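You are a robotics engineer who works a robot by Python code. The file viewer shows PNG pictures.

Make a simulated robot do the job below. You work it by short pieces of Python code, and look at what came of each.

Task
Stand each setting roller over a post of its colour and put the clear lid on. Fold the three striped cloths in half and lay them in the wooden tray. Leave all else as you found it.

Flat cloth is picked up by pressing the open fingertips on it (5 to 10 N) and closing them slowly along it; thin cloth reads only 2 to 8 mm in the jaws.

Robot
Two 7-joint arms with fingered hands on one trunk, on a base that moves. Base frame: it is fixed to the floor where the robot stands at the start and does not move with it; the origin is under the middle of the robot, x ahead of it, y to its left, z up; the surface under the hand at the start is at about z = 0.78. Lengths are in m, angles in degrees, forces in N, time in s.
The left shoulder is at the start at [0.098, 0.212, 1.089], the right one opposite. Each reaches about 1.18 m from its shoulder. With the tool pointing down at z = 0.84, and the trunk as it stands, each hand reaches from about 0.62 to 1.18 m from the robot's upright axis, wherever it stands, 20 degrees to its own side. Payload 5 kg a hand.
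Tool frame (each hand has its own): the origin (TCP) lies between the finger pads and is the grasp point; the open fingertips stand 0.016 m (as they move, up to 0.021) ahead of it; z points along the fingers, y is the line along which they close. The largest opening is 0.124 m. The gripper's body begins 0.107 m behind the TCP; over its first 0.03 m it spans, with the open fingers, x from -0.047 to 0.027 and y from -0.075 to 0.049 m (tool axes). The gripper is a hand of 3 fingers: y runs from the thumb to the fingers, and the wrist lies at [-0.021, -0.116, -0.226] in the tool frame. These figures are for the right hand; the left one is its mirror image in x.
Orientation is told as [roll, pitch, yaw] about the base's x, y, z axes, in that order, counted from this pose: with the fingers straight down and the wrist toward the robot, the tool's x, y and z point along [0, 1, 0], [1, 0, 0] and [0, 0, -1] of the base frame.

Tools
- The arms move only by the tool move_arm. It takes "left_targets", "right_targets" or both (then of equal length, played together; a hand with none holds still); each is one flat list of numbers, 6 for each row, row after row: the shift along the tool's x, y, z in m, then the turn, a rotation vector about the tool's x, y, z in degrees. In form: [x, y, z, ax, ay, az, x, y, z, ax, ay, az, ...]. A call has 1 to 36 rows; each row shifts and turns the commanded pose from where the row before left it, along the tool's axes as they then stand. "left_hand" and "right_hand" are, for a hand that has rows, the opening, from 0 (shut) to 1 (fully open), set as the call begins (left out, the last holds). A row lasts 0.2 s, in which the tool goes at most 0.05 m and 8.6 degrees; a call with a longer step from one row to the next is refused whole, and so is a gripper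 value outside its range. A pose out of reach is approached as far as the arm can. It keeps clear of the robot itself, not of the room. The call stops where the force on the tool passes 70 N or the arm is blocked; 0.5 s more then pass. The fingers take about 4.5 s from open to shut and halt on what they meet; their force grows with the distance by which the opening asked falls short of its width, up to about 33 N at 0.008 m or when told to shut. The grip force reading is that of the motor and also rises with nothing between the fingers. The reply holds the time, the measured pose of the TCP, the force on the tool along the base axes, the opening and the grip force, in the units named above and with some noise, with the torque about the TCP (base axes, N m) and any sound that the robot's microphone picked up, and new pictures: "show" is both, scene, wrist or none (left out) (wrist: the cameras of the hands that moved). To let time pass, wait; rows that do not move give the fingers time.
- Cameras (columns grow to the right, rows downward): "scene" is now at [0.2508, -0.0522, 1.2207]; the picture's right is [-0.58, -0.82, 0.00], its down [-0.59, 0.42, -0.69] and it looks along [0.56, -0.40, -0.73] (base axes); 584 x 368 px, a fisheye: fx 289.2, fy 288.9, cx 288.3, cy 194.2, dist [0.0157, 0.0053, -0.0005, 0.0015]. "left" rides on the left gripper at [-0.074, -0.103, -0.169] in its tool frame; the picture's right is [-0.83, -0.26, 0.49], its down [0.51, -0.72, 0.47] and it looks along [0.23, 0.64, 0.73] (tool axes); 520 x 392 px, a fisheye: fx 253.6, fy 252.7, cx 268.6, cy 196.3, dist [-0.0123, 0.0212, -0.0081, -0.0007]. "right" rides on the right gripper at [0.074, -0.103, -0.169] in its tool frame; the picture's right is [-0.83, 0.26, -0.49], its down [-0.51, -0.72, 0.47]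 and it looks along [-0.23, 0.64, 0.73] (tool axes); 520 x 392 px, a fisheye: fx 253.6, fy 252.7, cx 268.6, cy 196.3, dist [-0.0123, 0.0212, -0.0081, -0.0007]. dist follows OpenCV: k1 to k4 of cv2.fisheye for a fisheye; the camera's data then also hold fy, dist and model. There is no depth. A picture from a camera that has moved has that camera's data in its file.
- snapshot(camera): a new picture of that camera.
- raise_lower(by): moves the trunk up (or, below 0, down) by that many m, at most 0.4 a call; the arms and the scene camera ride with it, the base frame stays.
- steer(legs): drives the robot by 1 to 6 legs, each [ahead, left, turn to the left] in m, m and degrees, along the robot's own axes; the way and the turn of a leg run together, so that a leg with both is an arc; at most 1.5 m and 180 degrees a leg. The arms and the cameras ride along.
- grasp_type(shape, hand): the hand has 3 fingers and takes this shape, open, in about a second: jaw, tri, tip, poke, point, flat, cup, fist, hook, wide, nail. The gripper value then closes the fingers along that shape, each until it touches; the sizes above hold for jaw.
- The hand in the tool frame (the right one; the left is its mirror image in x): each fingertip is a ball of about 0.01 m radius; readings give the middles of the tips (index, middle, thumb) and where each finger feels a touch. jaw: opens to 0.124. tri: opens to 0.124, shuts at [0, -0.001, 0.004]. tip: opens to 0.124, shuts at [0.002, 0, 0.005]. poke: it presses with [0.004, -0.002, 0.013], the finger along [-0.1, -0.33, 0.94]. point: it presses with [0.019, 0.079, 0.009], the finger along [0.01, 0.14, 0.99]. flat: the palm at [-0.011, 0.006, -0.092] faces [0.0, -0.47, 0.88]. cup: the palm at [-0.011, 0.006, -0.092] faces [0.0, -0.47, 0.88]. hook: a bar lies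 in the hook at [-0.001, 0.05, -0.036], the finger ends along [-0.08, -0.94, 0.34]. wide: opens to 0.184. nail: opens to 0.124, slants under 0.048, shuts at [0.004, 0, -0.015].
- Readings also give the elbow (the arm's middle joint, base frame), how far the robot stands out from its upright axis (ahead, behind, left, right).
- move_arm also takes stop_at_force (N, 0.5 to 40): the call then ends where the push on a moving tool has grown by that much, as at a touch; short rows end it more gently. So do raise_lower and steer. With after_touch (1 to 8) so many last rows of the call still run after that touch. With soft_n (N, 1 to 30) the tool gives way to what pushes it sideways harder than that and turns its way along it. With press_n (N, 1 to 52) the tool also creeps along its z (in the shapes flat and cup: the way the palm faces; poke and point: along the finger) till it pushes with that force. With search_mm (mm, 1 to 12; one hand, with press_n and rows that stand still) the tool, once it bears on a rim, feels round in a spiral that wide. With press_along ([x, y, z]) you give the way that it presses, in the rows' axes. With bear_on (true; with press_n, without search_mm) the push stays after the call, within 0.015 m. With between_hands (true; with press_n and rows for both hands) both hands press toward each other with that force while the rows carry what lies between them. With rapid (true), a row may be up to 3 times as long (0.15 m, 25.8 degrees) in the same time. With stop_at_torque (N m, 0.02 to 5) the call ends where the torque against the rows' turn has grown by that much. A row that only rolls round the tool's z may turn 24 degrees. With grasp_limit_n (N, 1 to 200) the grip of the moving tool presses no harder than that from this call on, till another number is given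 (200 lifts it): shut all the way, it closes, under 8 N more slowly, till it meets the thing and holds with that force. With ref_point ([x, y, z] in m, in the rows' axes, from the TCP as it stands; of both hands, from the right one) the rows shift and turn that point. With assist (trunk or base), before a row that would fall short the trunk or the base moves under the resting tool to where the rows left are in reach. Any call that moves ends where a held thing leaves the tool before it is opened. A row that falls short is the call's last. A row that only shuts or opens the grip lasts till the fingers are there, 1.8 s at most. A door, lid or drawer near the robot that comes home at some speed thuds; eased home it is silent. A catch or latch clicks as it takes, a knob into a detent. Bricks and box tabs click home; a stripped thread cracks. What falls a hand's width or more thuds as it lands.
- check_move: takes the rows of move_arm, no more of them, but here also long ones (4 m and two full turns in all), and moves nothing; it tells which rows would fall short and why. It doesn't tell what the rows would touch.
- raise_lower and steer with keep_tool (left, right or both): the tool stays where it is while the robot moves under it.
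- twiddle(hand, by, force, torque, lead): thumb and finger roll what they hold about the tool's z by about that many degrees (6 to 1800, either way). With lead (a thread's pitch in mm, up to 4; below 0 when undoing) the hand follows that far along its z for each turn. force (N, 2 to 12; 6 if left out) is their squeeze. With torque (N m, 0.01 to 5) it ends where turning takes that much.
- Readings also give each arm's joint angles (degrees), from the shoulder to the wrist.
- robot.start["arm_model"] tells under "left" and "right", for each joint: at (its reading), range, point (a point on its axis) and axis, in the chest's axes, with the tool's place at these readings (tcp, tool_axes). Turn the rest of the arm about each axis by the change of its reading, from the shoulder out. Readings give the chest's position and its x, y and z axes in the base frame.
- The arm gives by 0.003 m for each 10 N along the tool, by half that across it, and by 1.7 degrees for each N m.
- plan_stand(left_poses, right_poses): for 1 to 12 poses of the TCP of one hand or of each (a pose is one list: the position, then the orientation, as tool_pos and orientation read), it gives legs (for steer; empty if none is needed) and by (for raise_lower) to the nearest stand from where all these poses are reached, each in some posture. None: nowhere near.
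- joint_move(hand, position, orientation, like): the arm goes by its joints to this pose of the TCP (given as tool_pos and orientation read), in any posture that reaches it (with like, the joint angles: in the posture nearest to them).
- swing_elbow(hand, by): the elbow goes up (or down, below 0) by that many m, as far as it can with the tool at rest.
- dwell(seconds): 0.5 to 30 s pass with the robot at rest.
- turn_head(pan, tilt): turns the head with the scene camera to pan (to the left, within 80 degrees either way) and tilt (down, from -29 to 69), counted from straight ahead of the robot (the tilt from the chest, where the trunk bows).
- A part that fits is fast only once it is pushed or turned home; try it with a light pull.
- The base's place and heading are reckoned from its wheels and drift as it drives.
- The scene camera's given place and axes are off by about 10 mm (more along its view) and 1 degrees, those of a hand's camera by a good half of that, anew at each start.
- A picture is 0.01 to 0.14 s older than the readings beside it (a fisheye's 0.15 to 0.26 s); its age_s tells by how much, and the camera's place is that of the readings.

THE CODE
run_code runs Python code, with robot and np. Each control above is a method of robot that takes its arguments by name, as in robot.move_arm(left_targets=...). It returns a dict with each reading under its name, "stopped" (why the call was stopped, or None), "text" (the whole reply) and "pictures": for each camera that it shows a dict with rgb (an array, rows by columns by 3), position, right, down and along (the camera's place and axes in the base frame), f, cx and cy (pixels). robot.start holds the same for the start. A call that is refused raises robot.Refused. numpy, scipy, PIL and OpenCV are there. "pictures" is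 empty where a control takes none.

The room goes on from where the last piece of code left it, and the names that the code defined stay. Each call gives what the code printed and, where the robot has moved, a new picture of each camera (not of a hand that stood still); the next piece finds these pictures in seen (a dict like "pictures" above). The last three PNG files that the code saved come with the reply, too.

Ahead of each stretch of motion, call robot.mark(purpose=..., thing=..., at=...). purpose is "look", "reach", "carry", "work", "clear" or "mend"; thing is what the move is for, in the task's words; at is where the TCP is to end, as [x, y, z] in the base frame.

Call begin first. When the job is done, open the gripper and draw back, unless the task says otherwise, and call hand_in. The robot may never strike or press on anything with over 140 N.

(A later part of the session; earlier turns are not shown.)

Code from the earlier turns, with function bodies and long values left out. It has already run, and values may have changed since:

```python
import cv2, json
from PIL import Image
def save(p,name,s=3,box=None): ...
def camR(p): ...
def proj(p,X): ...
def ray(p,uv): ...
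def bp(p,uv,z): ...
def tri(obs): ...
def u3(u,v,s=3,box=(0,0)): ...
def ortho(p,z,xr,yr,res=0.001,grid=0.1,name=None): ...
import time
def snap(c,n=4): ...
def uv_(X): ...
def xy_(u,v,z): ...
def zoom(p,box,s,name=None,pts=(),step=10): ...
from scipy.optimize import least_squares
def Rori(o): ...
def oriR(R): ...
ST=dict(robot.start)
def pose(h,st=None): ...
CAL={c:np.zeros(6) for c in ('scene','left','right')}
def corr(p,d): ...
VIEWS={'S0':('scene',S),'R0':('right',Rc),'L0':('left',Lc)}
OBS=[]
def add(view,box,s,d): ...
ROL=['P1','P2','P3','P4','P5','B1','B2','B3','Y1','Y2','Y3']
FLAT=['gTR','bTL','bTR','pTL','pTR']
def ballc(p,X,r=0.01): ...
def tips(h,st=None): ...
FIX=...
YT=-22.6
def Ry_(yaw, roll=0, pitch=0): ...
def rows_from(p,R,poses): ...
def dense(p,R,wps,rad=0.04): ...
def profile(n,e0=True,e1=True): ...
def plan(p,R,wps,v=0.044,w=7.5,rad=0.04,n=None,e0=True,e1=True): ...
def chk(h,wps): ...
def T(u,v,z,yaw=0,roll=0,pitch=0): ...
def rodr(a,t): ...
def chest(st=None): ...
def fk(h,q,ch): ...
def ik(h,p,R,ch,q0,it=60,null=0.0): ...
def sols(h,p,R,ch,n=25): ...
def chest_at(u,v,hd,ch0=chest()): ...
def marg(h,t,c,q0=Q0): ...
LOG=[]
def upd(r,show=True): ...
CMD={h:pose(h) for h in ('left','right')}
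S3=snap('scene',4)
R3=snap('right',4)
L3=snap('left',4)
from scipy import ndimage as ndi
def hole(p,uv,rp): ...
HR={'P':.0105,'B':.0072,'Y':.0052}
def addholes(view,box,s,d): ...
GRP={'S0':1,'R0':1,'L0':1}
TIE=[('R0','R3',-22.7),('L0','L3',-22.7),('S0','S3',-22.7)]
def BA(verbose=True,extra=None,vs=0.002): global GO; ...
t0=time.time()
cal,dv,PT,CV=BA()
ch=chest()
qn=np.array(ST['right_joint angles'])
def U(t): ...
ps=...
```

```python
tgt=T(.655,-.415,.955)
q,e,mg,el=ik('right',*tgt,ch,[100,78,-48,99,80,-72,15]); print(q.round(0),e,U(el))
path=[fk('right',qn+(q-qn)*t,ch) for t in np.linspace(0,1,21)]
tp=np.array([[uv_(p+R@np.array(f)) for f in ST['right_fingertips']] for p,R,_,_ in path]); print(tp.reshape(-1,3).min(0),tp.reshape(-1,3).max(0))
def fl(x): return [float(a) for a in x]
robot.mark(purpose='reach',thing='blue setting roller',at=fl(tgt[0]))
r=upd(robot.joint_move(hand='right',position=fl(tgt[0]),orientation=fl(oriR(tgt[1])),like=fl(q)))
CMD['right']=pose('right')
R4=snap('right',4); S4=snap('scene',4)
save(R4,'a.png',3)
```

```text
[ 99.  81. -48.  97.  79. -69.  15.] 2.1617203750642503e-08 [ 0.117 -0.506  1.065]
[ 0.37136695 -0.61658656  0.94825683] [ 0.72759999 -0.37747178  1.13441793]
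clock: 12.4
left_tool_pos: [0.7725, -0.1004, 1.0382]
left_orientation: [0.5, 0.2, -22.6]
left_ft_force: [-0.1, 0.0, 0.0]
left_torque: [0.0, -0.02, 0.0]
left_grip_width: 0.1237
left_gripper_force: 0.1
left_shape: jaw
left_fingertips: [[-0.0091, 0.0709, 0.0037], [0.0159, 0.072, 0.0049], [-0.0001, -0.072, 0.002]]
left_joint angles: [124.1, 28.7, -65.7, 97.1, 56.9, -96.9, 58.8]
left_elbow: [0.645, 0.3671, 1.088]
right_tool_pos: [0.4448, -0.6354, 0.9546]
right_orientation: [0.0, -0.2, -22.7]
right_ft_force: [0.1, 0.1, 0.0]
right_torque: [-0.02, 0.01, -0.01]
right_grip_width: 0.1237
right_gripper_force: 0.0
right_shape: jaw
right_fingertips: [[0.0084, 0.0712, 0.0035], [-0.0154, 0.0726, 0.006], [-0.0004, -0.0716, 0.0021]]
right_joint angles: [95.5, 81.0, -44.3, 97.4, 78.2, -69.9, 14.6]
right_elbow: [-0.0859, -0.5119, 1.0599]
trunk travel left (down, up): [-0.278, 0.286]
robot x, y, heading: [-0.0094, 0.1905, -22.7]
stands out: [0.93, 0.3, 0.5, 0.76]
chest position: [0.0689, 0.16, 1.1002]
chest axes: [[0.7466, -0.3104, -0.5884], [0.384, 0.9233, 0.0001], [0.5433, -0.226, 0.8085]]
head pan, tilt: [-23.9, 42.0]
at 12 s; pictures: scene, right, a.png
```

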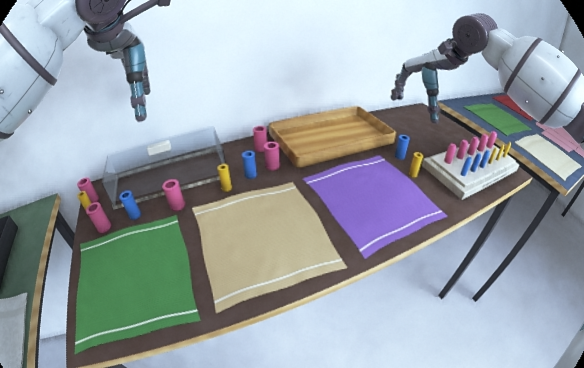

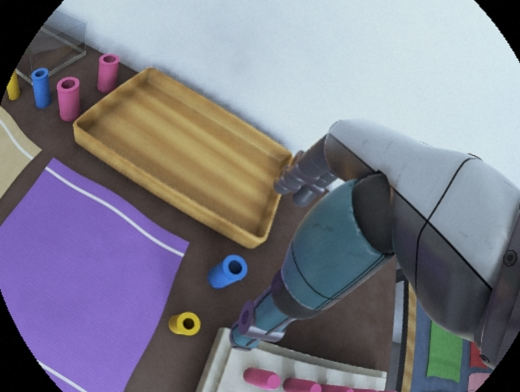

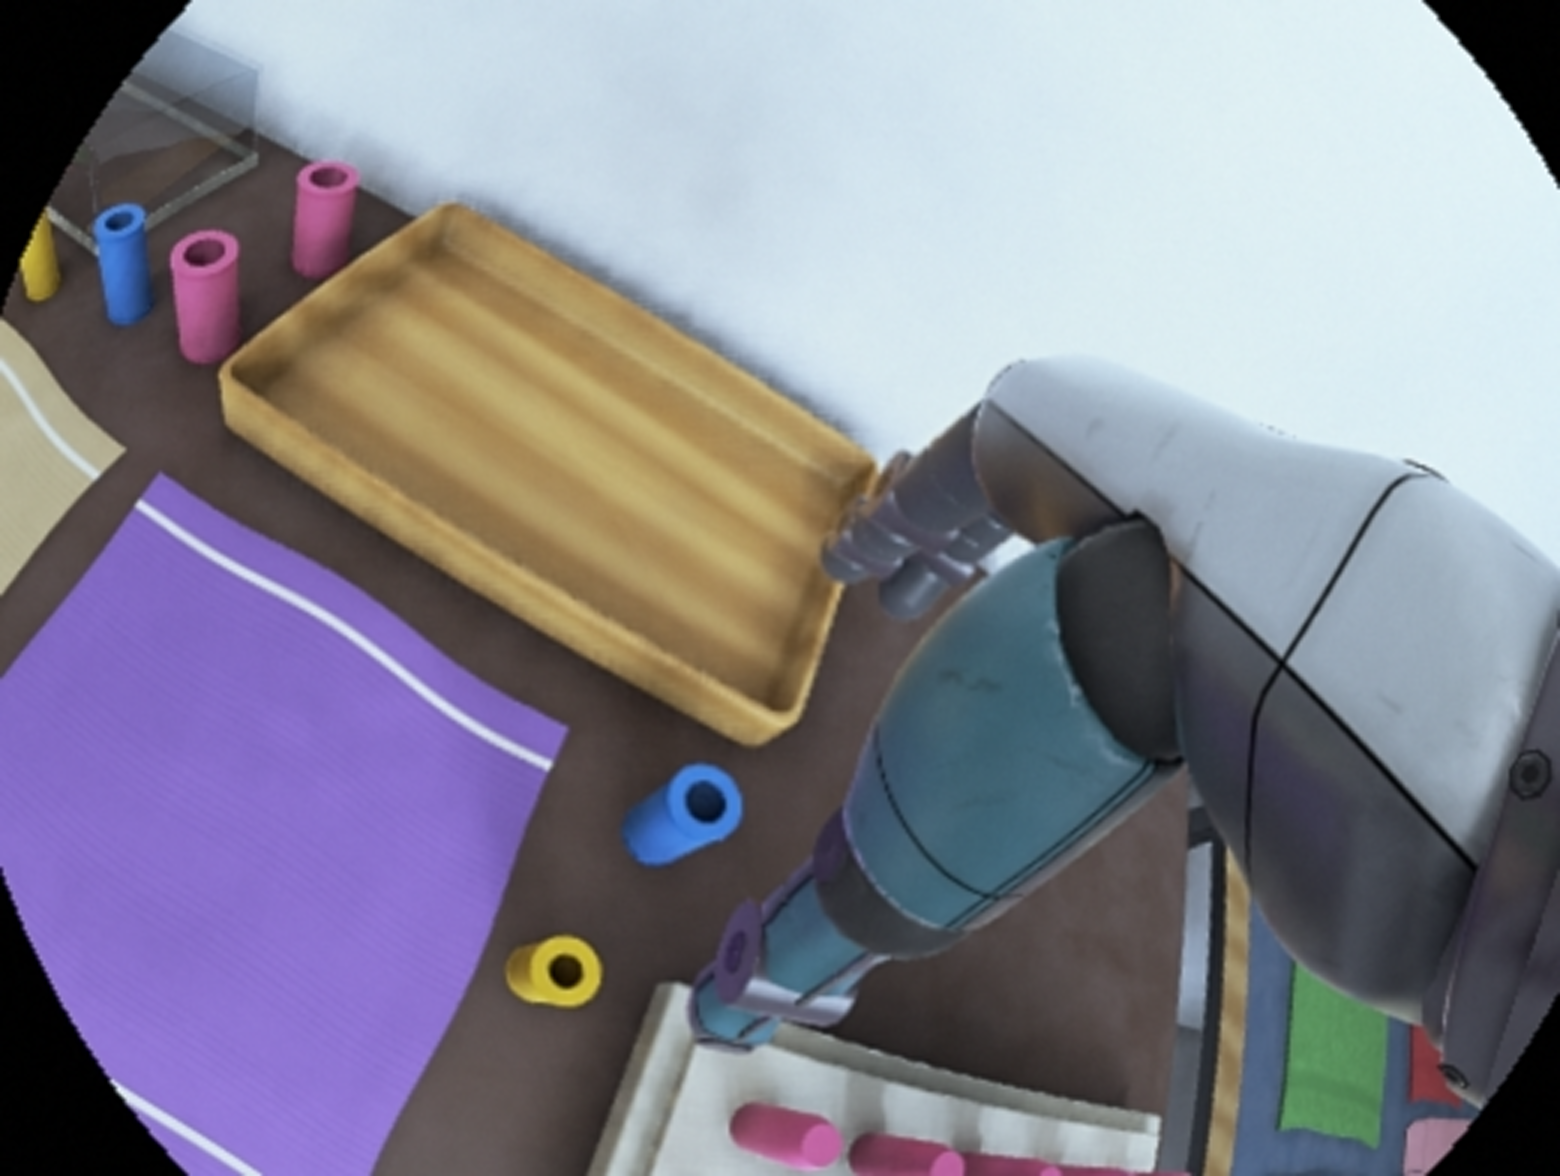

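```python
VIEWS.update(R4=('right',R4))
addholes('R4',(0,0),3,dict(B2=(120,219),P1=(205,251),P2=(328,177),B1=(706,802),Y1=(566,971)))
add('R4',(0,0),3,dict(bTR=(126,451),pTL=(161,472),pTR=(569,728)))
add('R4',(0,0),3,dict(p1=(821,1142),p2=(949,1168)))
add('S0',(430,130),10,dict(p1=(677,356),p2=(822,330),p3=(950,305),p4=(1066,281),p5=(1171,259),b1=(850,560),b2=(968,526),b3=(1075,494),y1=(1171,476),y2=(1258,445),y3=(1338,420)))
add('R3',(310,250),10,dict(p4=(750,287),p5=(921,381),b3=(424,463),y1=(608,553),y2=(770,622),y3=(925,682)))
POSTS=['p1','p2','p3','p4','p5','b1','b2','b3','y1','y2','y3']
def extra(P):
    r=[]
    zs=np.array([P[n][2] for n in POSTS]); r+=list((zs-zs.mean())/.0004)
    for row in (POSTS[:5],POSTS[5:]):
        for i in range(len(row)-2): r+=list((P[row[i]]-2*P[row[i+1]]+P[row[i+2]])[:2]/.0003)
    a=P['p5']-P['p1']; b=P['y3']-P['b1']; a=a[:2]/np.linalg.norm(a[:2]); b=b[:2]/np.linalg.norm(b[:2])
    r.append((a[0]*b[1]-a[1]*b[0])/.002); r.append(np.dot((P['p5']+P['p1']-P['y3']-P['b1'])[:2]/2,a)/.0005)
    return r
for n,x in zip(POSTS,[(.553,-.494),(.553,-.553),(.554,-.61),(.555,-.669),(.555,-.726),(.492,-.489),(.492,-.538),(.492,-.586),(.493,-.632),(.493,-.68),(.493,-.728)]): PT[n]=xy_(*x,.873)
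cal,dv,PT,CV=BA(extra=extra); CAL.update(cal)
for n in ['B1','Y1']+POSTS: print(n,PT[n].round(4),uv_(PT[n]).round(4))
def circ(p,c,r,R=np.eye(3)):
    t=np.linspace(0,2*np.pi,50)[:,None]; return proj(p,np.asarray(c)+r*(np.cos(t)*R[:,0]+np.sin(t)*R[:,1]))
C=CV['R4']; o=[]
for n,ro,ri in (('B1',.0135,.0072),('Y1',.011,.0052)):
    o+=[circ(C,PT[n],ro),circ(C,PT[n],ri),circ(C,PT[n]-[0,0,.064],ro)]
o+=[circ(C,PT['p1'],.005),circ(C,PT['p1']-[0,0,.01],.009),circ(C,PT['p1']-[0,0,.052],.009)]
zoom(R4,(155,240,335,392),8,'a.png',o);
```

```text
scene [-3.8 -3.5 -1.3] [ 0.39 -0.47  0.43]
left [-2.6 -3.8  6.6] [ 0.56  0.53 -0.78]
right [ 4.3 -0.6  8.9] [-0.32 -0.58 -0.22]
S0 [0.5 0.  0.3] [ 0.04 -0.04  0.03] rms 0.24 worst y1 [-0.3 -0.6]
R0 [-0.5 -0.9 -0.5] [-0.08  0.06 -0.02] rms 0.15 worst pTL [ 0.1 -0.4]
L0 [0.2 0.3 1.4] [-0.03  0.05 -0.04] rms 0.09 worst P5 [0.2 0.1]
S3 [ 0.4 -0.2 -0. ] [-0.02  0.01 -0.  ] rms 0.23 worst B1 [0.7 0.2]
R3 [-0.9 -0.4 -0.4] [-0.09  0.02 -0.04] rms 0.26 worst p4 [ 0.1 -0.8]
L3 [0.4 0.  1.4] [ 0.01  0.05 -0.07] rms 0.11 worst gTR [-0.1 -0.2]
R4 [ 0.1  1.2 -3.2] [ 0.05 -0.21  0.02] rms 0.15 worst pTR [0.2 0.4]
ztop,zflat [0.8478 0.7867] drift [-0.0017  0.0002  0.0023]
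B1 [ 0.4562 -0.6437  0.8478] [ 0.6685 -0.4189  0.8478]
Y1 [ 0.3888 -0.5891  0.8477] [ 0.5854 -0.3944  0.8477]
p1 [ 0.3256 -0.6669  0.8778] [ 0.5569 -0.4905  0.8778]
p2 [ 0.3036 -0.7201  0.8776] [ 0.5571 -0.5481  0.8776]
p3 [ 0.2816 -0.7733  0.8775] [ 0.5572 -0.6057  0.8775]
p4 [ 0.2594 -0.8266  0.8775] [ 0.5572 -0.6635  0.8775]
p5 [ 0.2373 -0.8799  0.8776] [ 0.5572 -0.7212  0.8776]
b1 [ 0.2674 -0.6398  0.8775] [ 0.4927 -0.4879  0.8775]
b2 [ 0.2494 -0.6834  0.8776] [ 0.4929 -0.5351  0.8776]
b3 [ 0.2313 -0.7271  0.878 ] [ 0.493  -0.5823  0.878 ]
y1 [ 0.2132 -0.7706  0.8774] [ 0.493  -0.6295  0.8774]
y2 [ 0.1951 -0.8143  0.8774] [ 0.4931 -0.6768  0.8774]
y3 [ 0.177  -0.8581  0.878 ] [ 0.4932 -0.7241  0.878 ]
at 12 s; pictures: a.png
```

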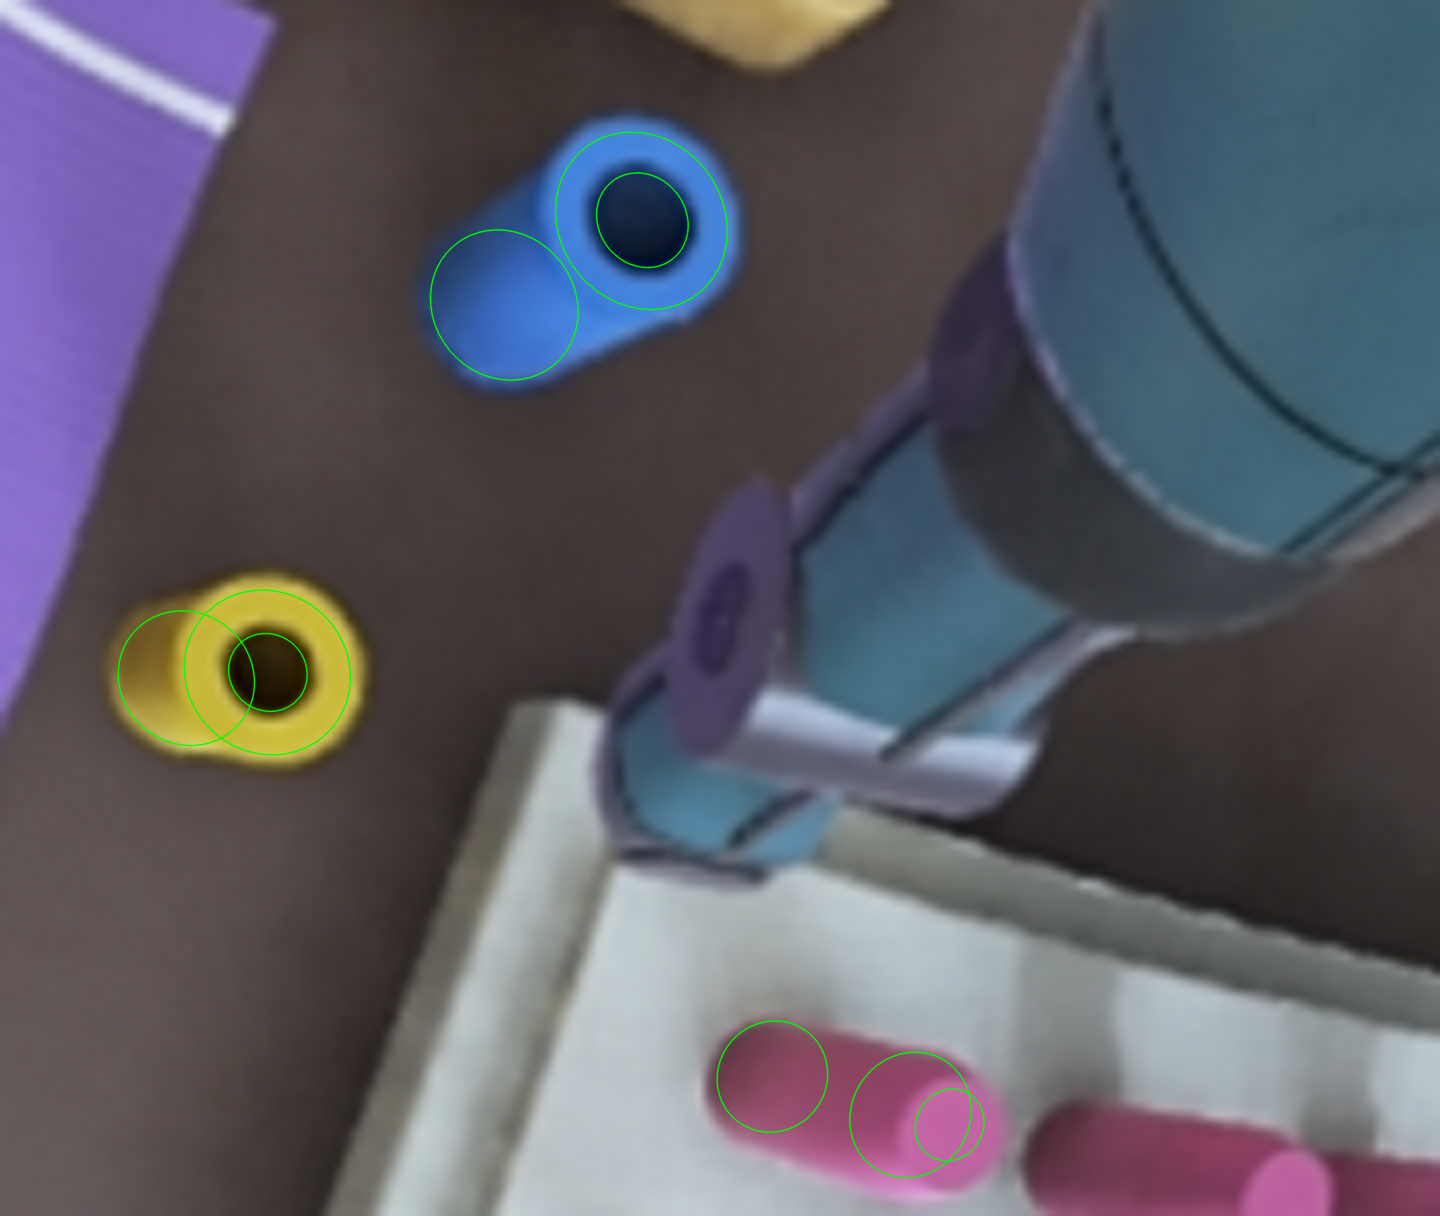

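```python
def brief(r,hs):
    s='t=%.1f stopped=%s'%(r['clock'],r['stopped'])
    for h in hs:
        p,R=pose(h); o=np.array(ST[h+'_orientation']); 
        s+='\n %s uvz=%s ori=%s F=%s w=%.4f gf=%.1f q=%s cmd-meas=%s'%(h,uv_(p).round(4),(o-[0,0,YT]).round(1),ST[h+'_ft_force'],ST[h+'_grip_width'],ST[h+'_gripper_force'],np.round(ST[h+'_joint angles']).astype(int),((CMD[h][0]-p)*1000).round(1))
    known=('clock','left_tool','left_ori','left_ft','left_torque','left_grip','left_shape','left_fingertips','left_joint','left_elbow','right_tool','right_ori','right_ft','right_torque','right_grip','right_shape','right_fingertips','right_joint','right_elbow','trunk travel','robot x','stands out','chest','head pan')
    for l in r['text'].split('\n'):
        if not l.startswith(known): s+='\n  | '+l
    print(s)
def run(seq,grip=None,quiet=False,**kw):
    a={h+'_targets':rows_from(*CMD[h],ps) for h,ps in seq.items()}
    for h,g in (grip or {}).items(): a[h+'_hand']=float(g)
    r=upd(robot.move_arm(**a,**kw),False)
    for h,ps in seq.items():
        CMD[h]=ps[-1]
        if r['stopped'] or any(k in kw for k in('soft_n','press_n','search_mm')) or np.linalg.norm(ps[-1][0]-pose(h)[0])>0.006: CMD[h]=pose(h)
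    if not quiet: brief(r,list(seq))
    return r
def go(h,wps,grip=None,n=None,v=0.044,w=7.5,rad=0.04,e0=True,e1=True,hold=0,**kw):
    ps=plan(*CMD[h],wps,v=v,w=w,rad=rad,n=n,e0=e0,e1=e1); ps+=[ps[-1]]*hold
    return run({h:ps},None if grip is None else {h:grip},**kw)
def stay(h,grip,n=1,**kw): return run({h:[CMD[h]]*n},{h:grip},**kw)
GO_=np.array([-0.0035,0.001,0])
Rg=Ry_(YT); pg=PT['B1']-dv['R4'][:3]-Rg@GO_+[0,0,-0.004]; print(uv_(pg))
robot.mark(purpose='reach',thing='blue setting roller',at=fl(pg))
r=go('right',[(pg+[0,0,.07],Rg),(pg+[0,0,.032],Rg)],grip=0.42,n=10)
print(ST['right_fingertips'])
R5=snap('right',3); S5=snap('scene',3)
C=corr(R5,CAL['right']); X=PT['B1']-dv['R4'][:3]
zoom(R5,(150,140,400,360),5,'a.png',[circ(C,X,.0157),circ(C,X,.0082),circ(C,X-[0,0,.064],.0155)]+[ballc(C,t) for t in tips('right')]);
zoom(S5,(360,50,480,190),8,'b.png');
```

```text
[ 0.667909   -0.4165783   0.84697083]
t=14.9 stopped=None
 right uvz=[ 0.6677 -0.4158  0.8793] ori=[ 0.2  0.3 -0.1] F=[0.1, -0.1, 0.1] w=0.0510 gf=0.1 q=[ 90  80 -46  96  76 -63  15] cmd-meas=[-0.1 -0.8 -0.3]
  | right joints allow a turn about the tool's z of: [170.0, -170.0]
[[0.0079, 0.0344, 0.005], [-0.015, 0.0366, 0.005], [0.0001, -0.0358, 0.0031]]
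at 15 s; pictures: scene, right, a.png, b.png
```

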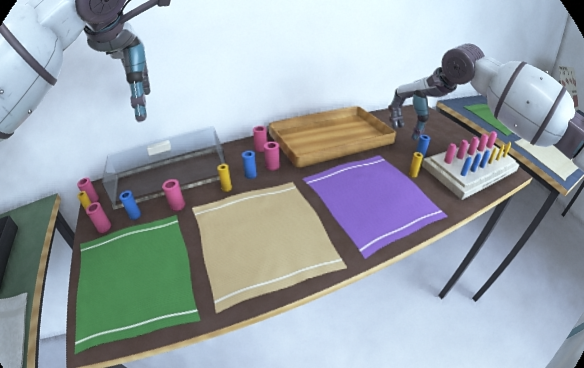

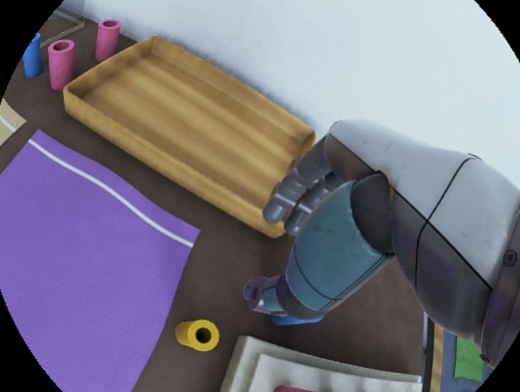

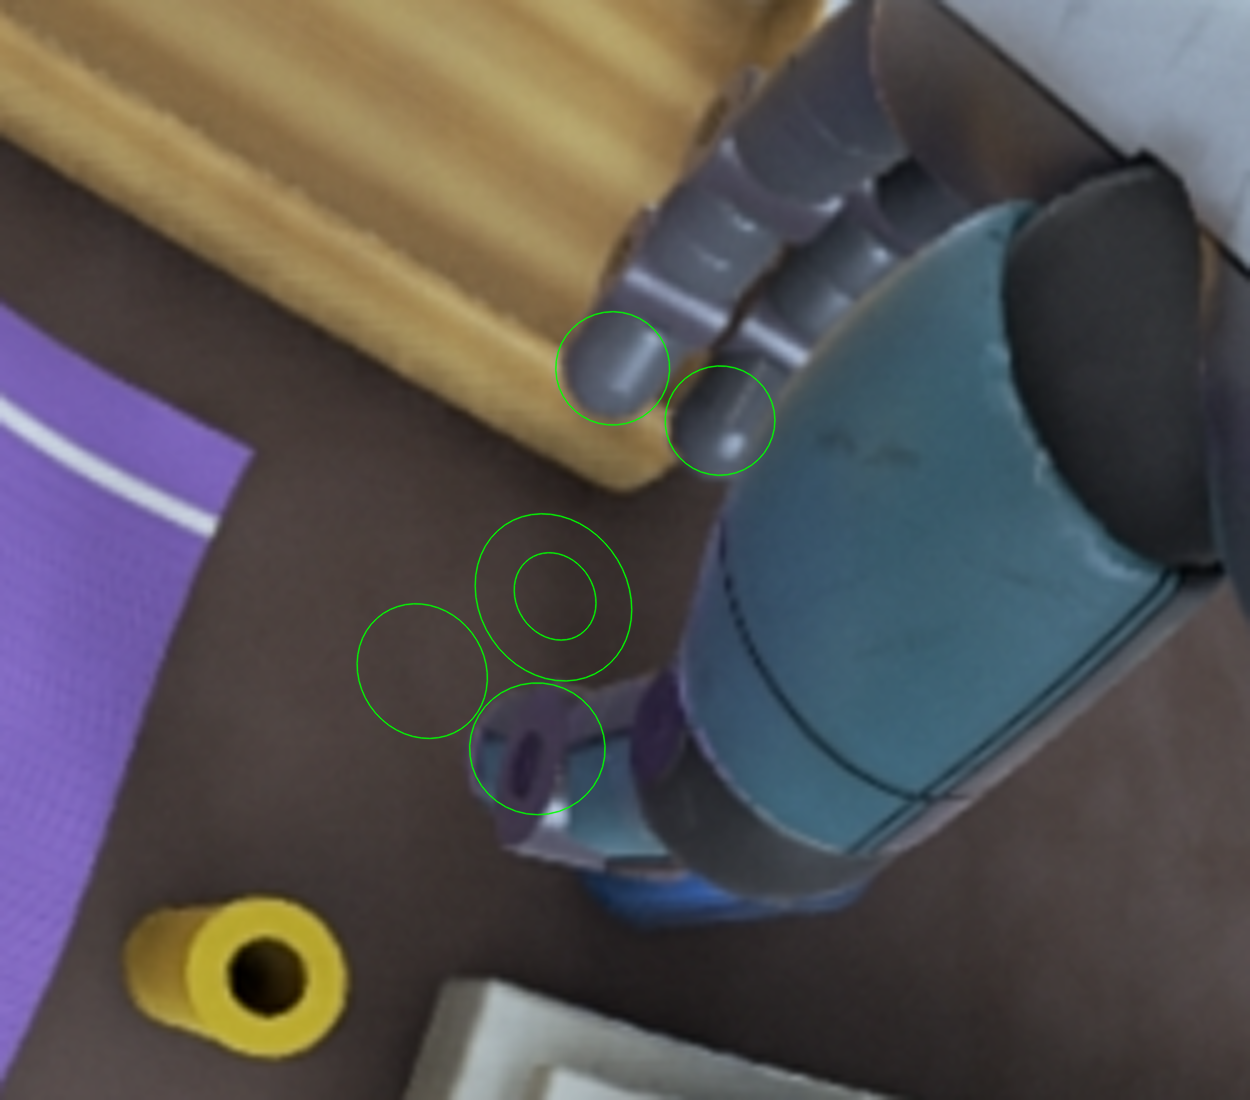

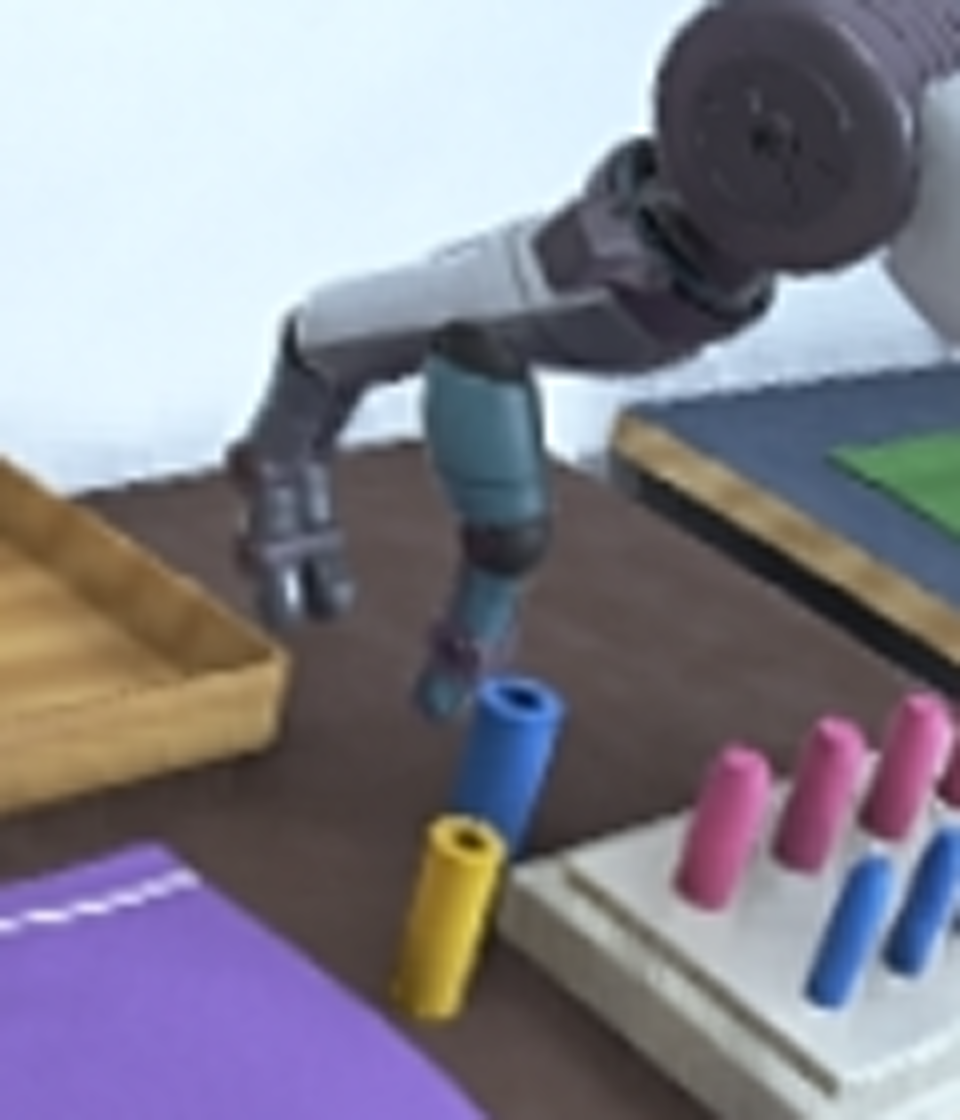

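```python
print(LOG[-1])
S6=snap('scene',5); R6=snap('right',3)
d=np.abs(S6['rgb'].astype(int)-S4['rgb']).sum(2); Image.fromarray(np.clip(d*2,0,255).astype(np.uint8)).resize((1168,736)).save('c.png')
def sc(p):
    q=corr(p,CAL['scene']+np.r_[0,0,0,dv['S3'][3:]]); q['position']=q['position']+dv['S3'][:3]; return q
Cs=sc(S6); h=hole(S6,u3(520,697,8,(360,50)),2.3); print(h,u3(520,697,8,(360,50)))
if h is None: h=u3(520,697,8,(360,50))
X=bp(Cs,h,0.8478); print(uv_(X), 'Y1 check',uv_(bp(Cs,u3(469,838,8,(360,50)),0.8478)))
C=corr(R6,CAL['right']); Xt=X-dv['R4'][:3]
zoom(R6,(230,270,360,360),10,'a.png',[circ(C,Xt,.0157),circ(C,Xt-[0,0,.064],.0155)]);
zoom(S6,(395,120,455,185),14,'b.png',[circ(Cs,X,.0157),circ(Cs,X-[0,0,.064],.0155),circ(Cs,PT['Y1'],.013),circ(Cs,PT['Y1']-[0,0,.064],.0125)]);
```

```text
clock: 14.9
left_tool_pos: [0.7726, -0.1003, 1.0381]
left_orientation: [0.5, 0.2, -22.6]
left_ft_force: [-0.1, -0.1, -0.1]
left_torque: [0.01, -0.03, 0.01]
left_grip_width: 0.1237
left_gripper_force: 0.1
left_shape: jaw
left_fingertips: [[-0.0091, 0.0709, 0.0037], [0.0159, 0.072, 0.0049], [-0.0001, -0.072, 0.002]]
left_joint angles: [124.1, 28.7, -65.7, 97.1, 57.0, -96.9, 58.8]
left_elbow: [0.645, 0.3671, 1.088]
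right_tool_pos: [0.4566, -0.6405, 0.8793]
right_orientation: [0.2, 0.3, -22.7]
right_ft_force: [0.1, -0.1, 0.1]
right_torque: [0.01, 0.02, 0.01]
right_grip_width: 0.051
right_gripper_force: 0.1
right_shape: jaw
right_fingertips: [[0.0079, 0.0344, 0.005], [-0.015, 0.0366, 0.005], [0.0001, -0.0358, 0.0031]]
right_joint angles: [89.5, 80.2, -46.1, 96.3, 76.1, -62.6, 15.2]
right_elbow: [-0.0839, -0.5108, 1.045]
right joints allow a turn about the tool's z of: [170.0, -170.0]
trunk travel left (down, up): [-0.278, 0.286]
robot x, y, heading: [-0.0094, 0.1905, -22.7]
stands out: [0.93, 0.3, 0.5, 0.75]
chest position: [0.069, 0.1601, 1.1002]
chest axes: [[0.7466, -0.3105, -0.5884], [0.384, 0.9233, 0.0], [0.5433, -0.2259, 0.8085]]
head pan, tilt: [-23.9, 42.0]
[424.70287698 136.71478175] [424.5625 136.6875]
[ 0.64731326 -0.48532849  0.8478    ] Y1 check [ 0.58559622 -0.39552334  0.8478    ]
at 15 s; pictures: c.png, a.png, b.png
```

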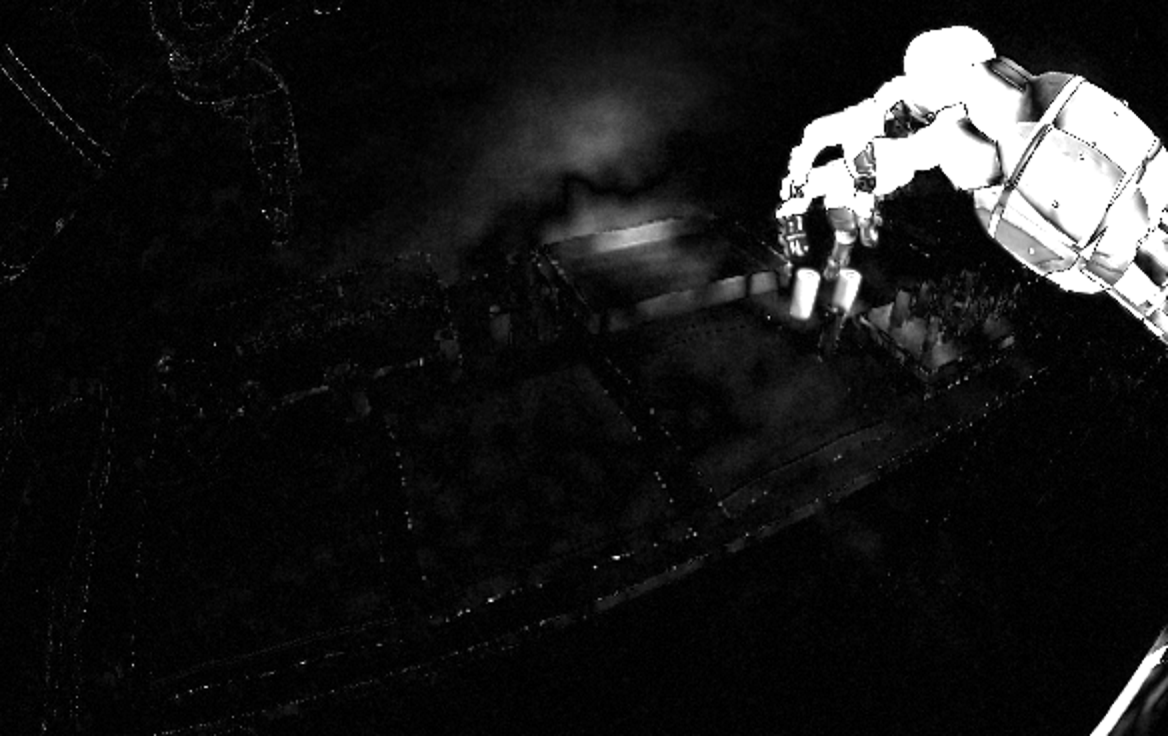

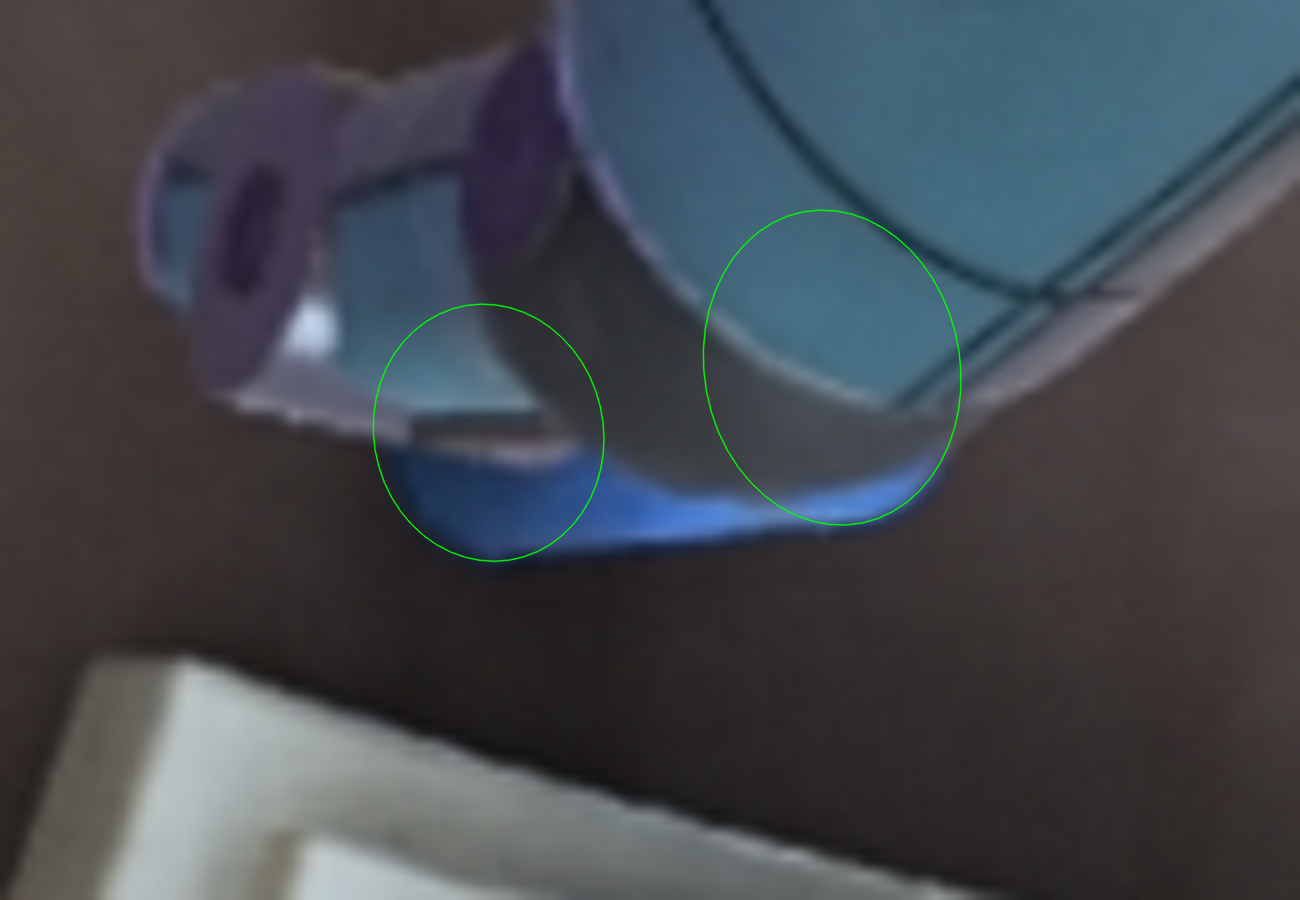

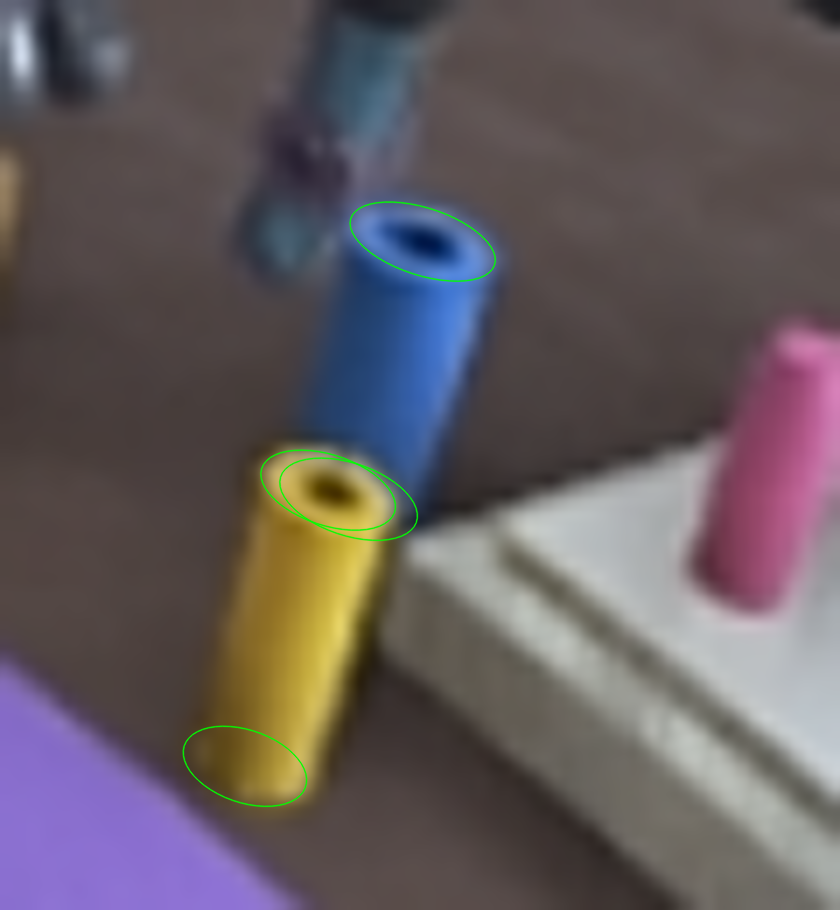

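```python
OBS[:]=[(v,('B1old' if n=='B1' else n),uv) for v,n,uv in OBS]; PT['B1old']=PT['B1']; ROL[ROL.index('B1')]='B1old'; PT['B1']=X
pg=X-dv['R4'][:3]-Rg@GO_+[0,0,-0.009]
robot.mark(purpose='reach',thing='blue setting roller (at its new place)',at=fl(pg))
r=go('right',[((CMD['right'][0]+pg+[0,0,.037])/2+[0,0,.008],Rg),(pg+[0,0,.035],Rg)],n=4)
def hc(p,h='right'): return corr(p,CAL[h])
R7=snap('right',3); C=hc(R7); Xt=X-dv['R4'][:3]
h=hole(R7,proj(C,Xt),8.5); print(h,proj(C,Xt)); 
if h is not None: print(uv_(bp(C,h,Xt[2])).round(4),uv_(Xt).round(4))
zoom(R7,(180,170,340,330),6,'a.png',[circ(C,Xt,.0157),circ(C,Xt,.0082),circ(C,Xt-[0,0,.064],.0155)]);
```

```text
t=16.3 stopped=None
 right uvz=[ 0.6464 -0.4826  0.8776] ori=[ 0.3  0.2 -0.1] F=[-0.2, 0.1, 0.1] w=0.0512 gf=0.0 q=[ 87  84 -45  91  83 -59   6] cmd-meas=[ 0.1 -0.4 -0.6]
  | right joints allow a turn about the tool's z of: [180.0, -160.0]
None [261.14729791 258.06942246]
at 16 s; pictures: scene, right, a.png
```

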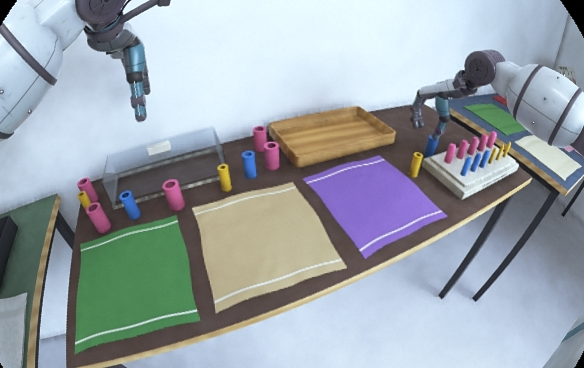

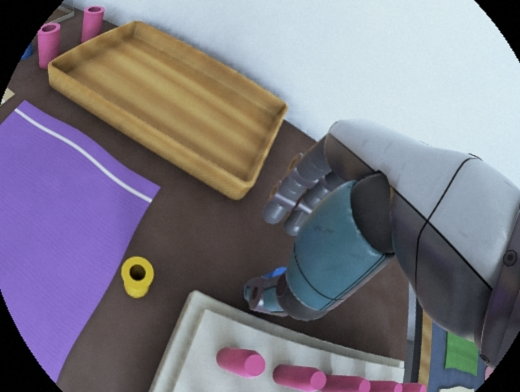

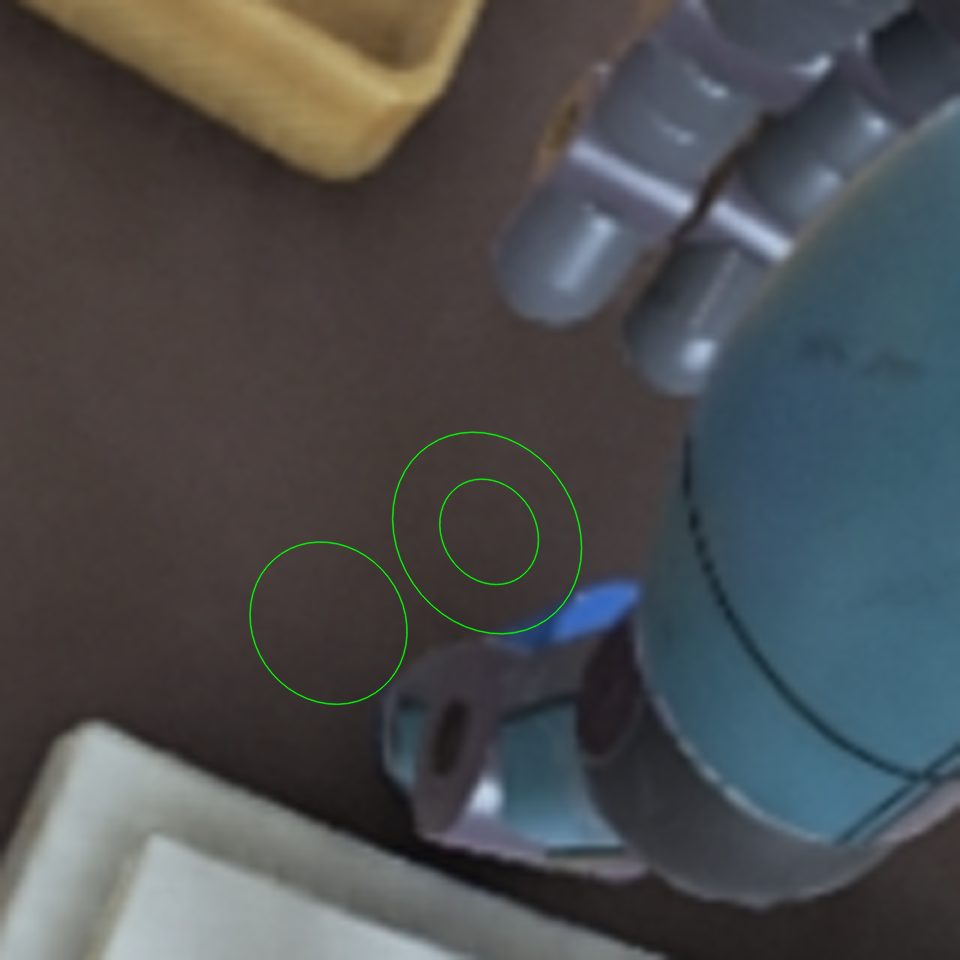

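```python
Sa=snap('scene',3)
r=upd(robot.dwell(seconds=1.0),False); brief(r,['right'])
S6=snap('scene',5); R7=snap('right',3); Cs=sc(S6); C=hc(R7)
Image.fromarray(np.hstack([zoom(Sa,(405,110,465,175),12),zoom(S6,(405,110,465,175),12)])).save('b.png')
zoom(R7,(230,240,360,340),10,'a.png');
```

```text
t=17.3 stopped=None
 right uvz=[ 0.6464 -0.4823  0.8777] ori=[ 0.2  0.3 -0.1] F=[-0.1, 0.1, 0.2] w=0.0512 gf=0.0 q=[ 87  84 -45  92  83 -59   7] cmd-meas=[ 0.  -0.7 -0.7]
  | left_mean force: [-0.2, -0.07, -0.03]
  | right_mean force: [0.01, 0.12, 0.16]
at 17 s; pictures: scene, b.png, a.png
```

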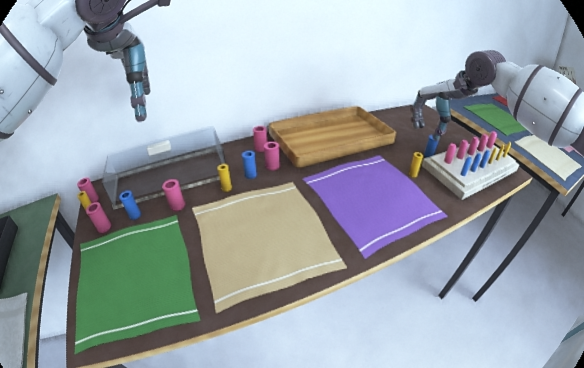

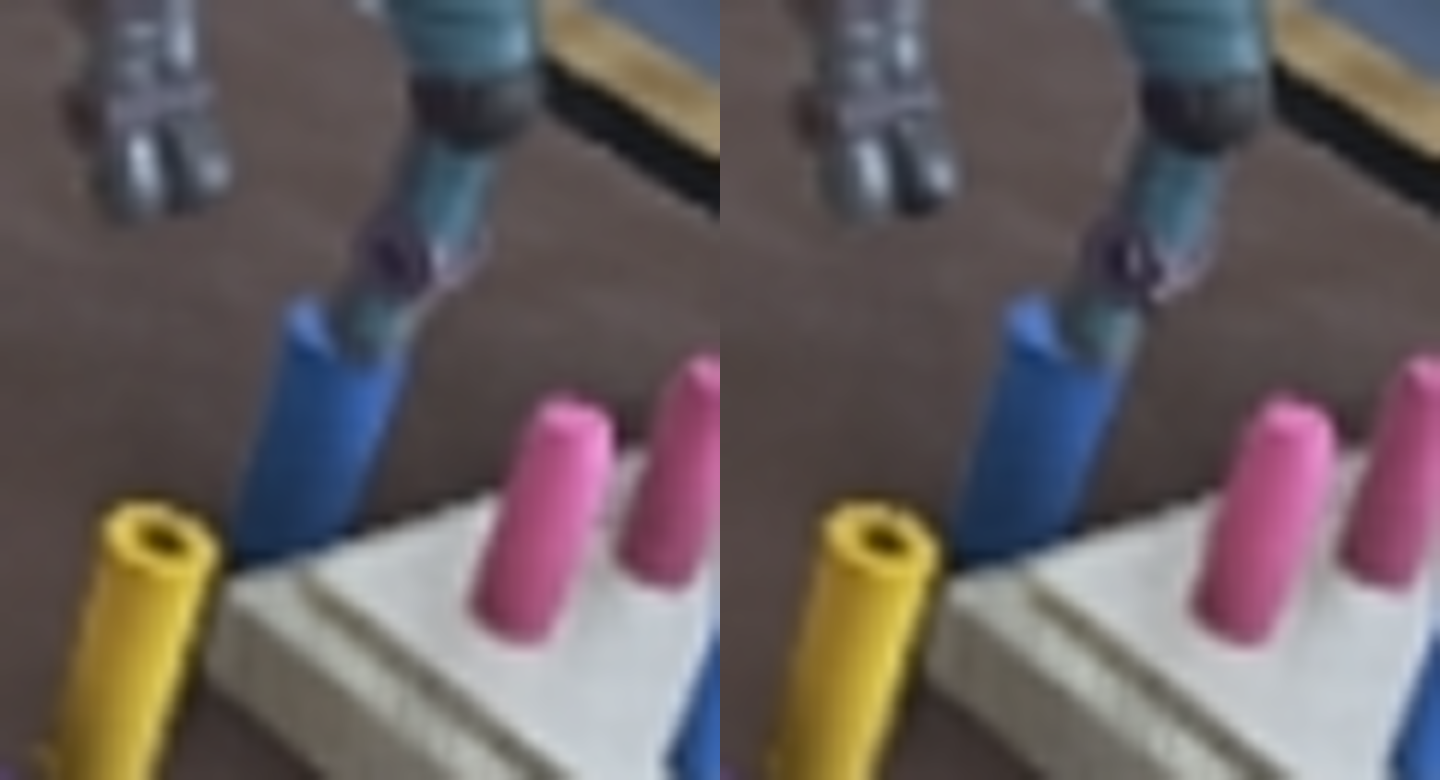

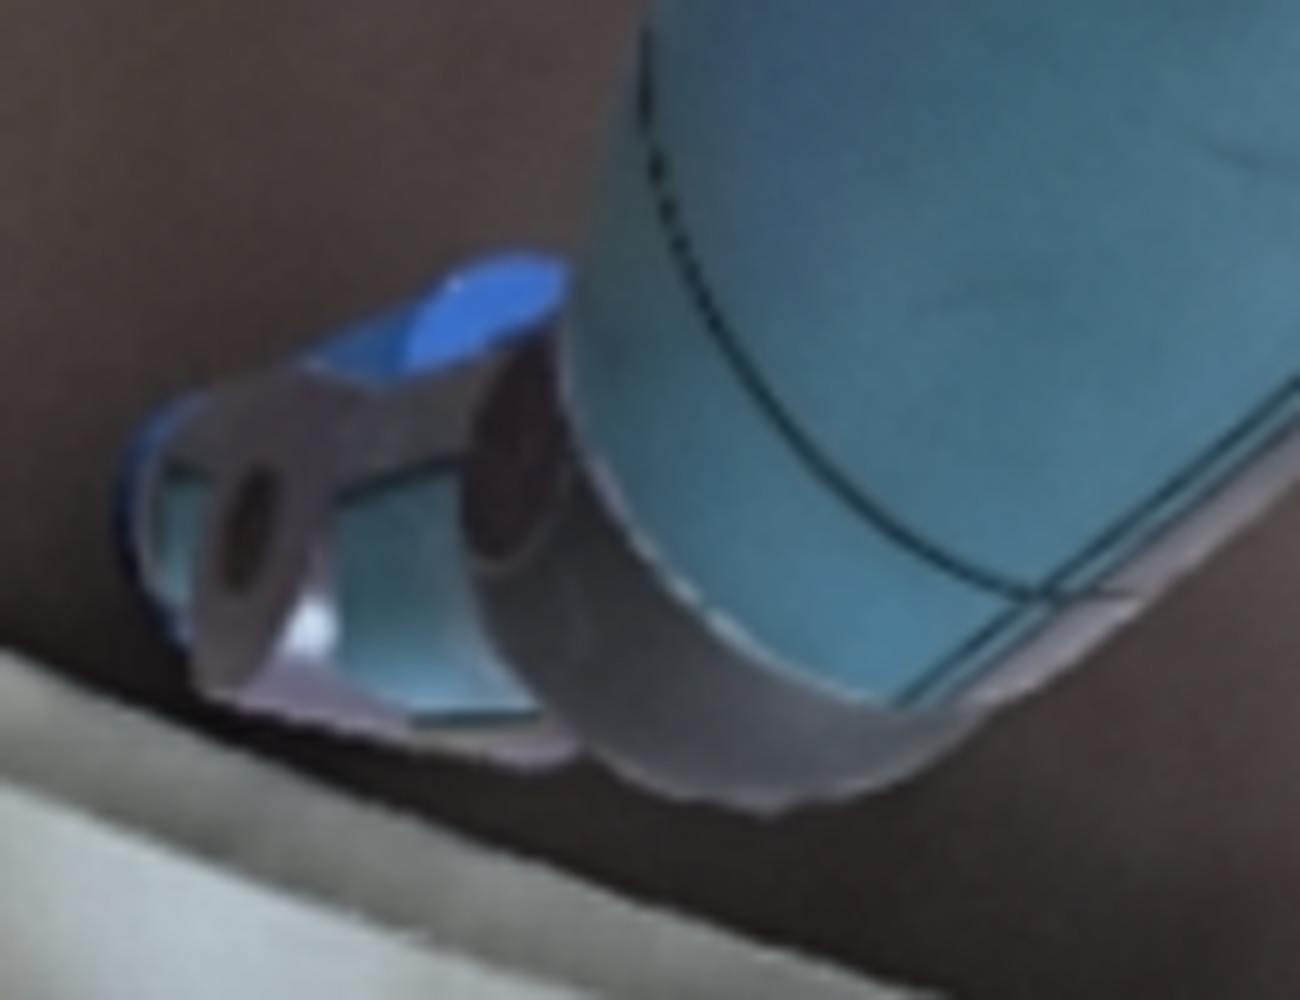

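```python
def fitcirc(C,pts,z,r,x0):
    W=np.array([bp(C,q,z)[:2] for q in pts])
    s=least_squares(lambda x:np.linalg.norm(W-x,axis=1)-r,x0[:2]); return np.r_[s.x,z],s.fun
zt=0.8478-dv['R4'][2]
X1,e=fitcirc(C,[u3(a,b,10,(230,240)) for a,b in [(405,360),(418,318),(455,280),(520,251),(565,262)]],zt,.0157,xy_(.635,-.51,0)); print(uv_(X1),e)
X2,e=fitcirc(C,[u3(a,b,10,(230,240)) for a,b in [(118,510),(135,445),(185,400),(135,580),(180,645)]],zt-.063,.0153,xy_(.635,-.51,0)); print(uv_(X2),e)
Xs=(X1+dv['R4'][:3])
zoom(S6,(405,110,465,175),12,'b.png',[circ(Cs,Xs,.0157)]);
zoom(R7,(110,240,450,392),5,'a.png',[circ(C,X1,.0157),circ(C,X1-[0,0,.063],.0153)]+[circ(C,PT[n]-dv['R4'][:3],.007) for n in POSTS[:5]]+[circ(C,PT['Y1']-dv['R4'][:3],.0057)]);
```

```text
[ 0.63712379 -0.51497987  0.85098295] [-0.00015162  0.00015947 -0.00013056  0.00032121 -0.00025923]
[ 0.63676173 -0.51458007  0.78798295] [-0.0002365   0.00014953  0.00039038 -0.00047899  0.00073819]
at 17 s; pictures: b.png, a.png
```

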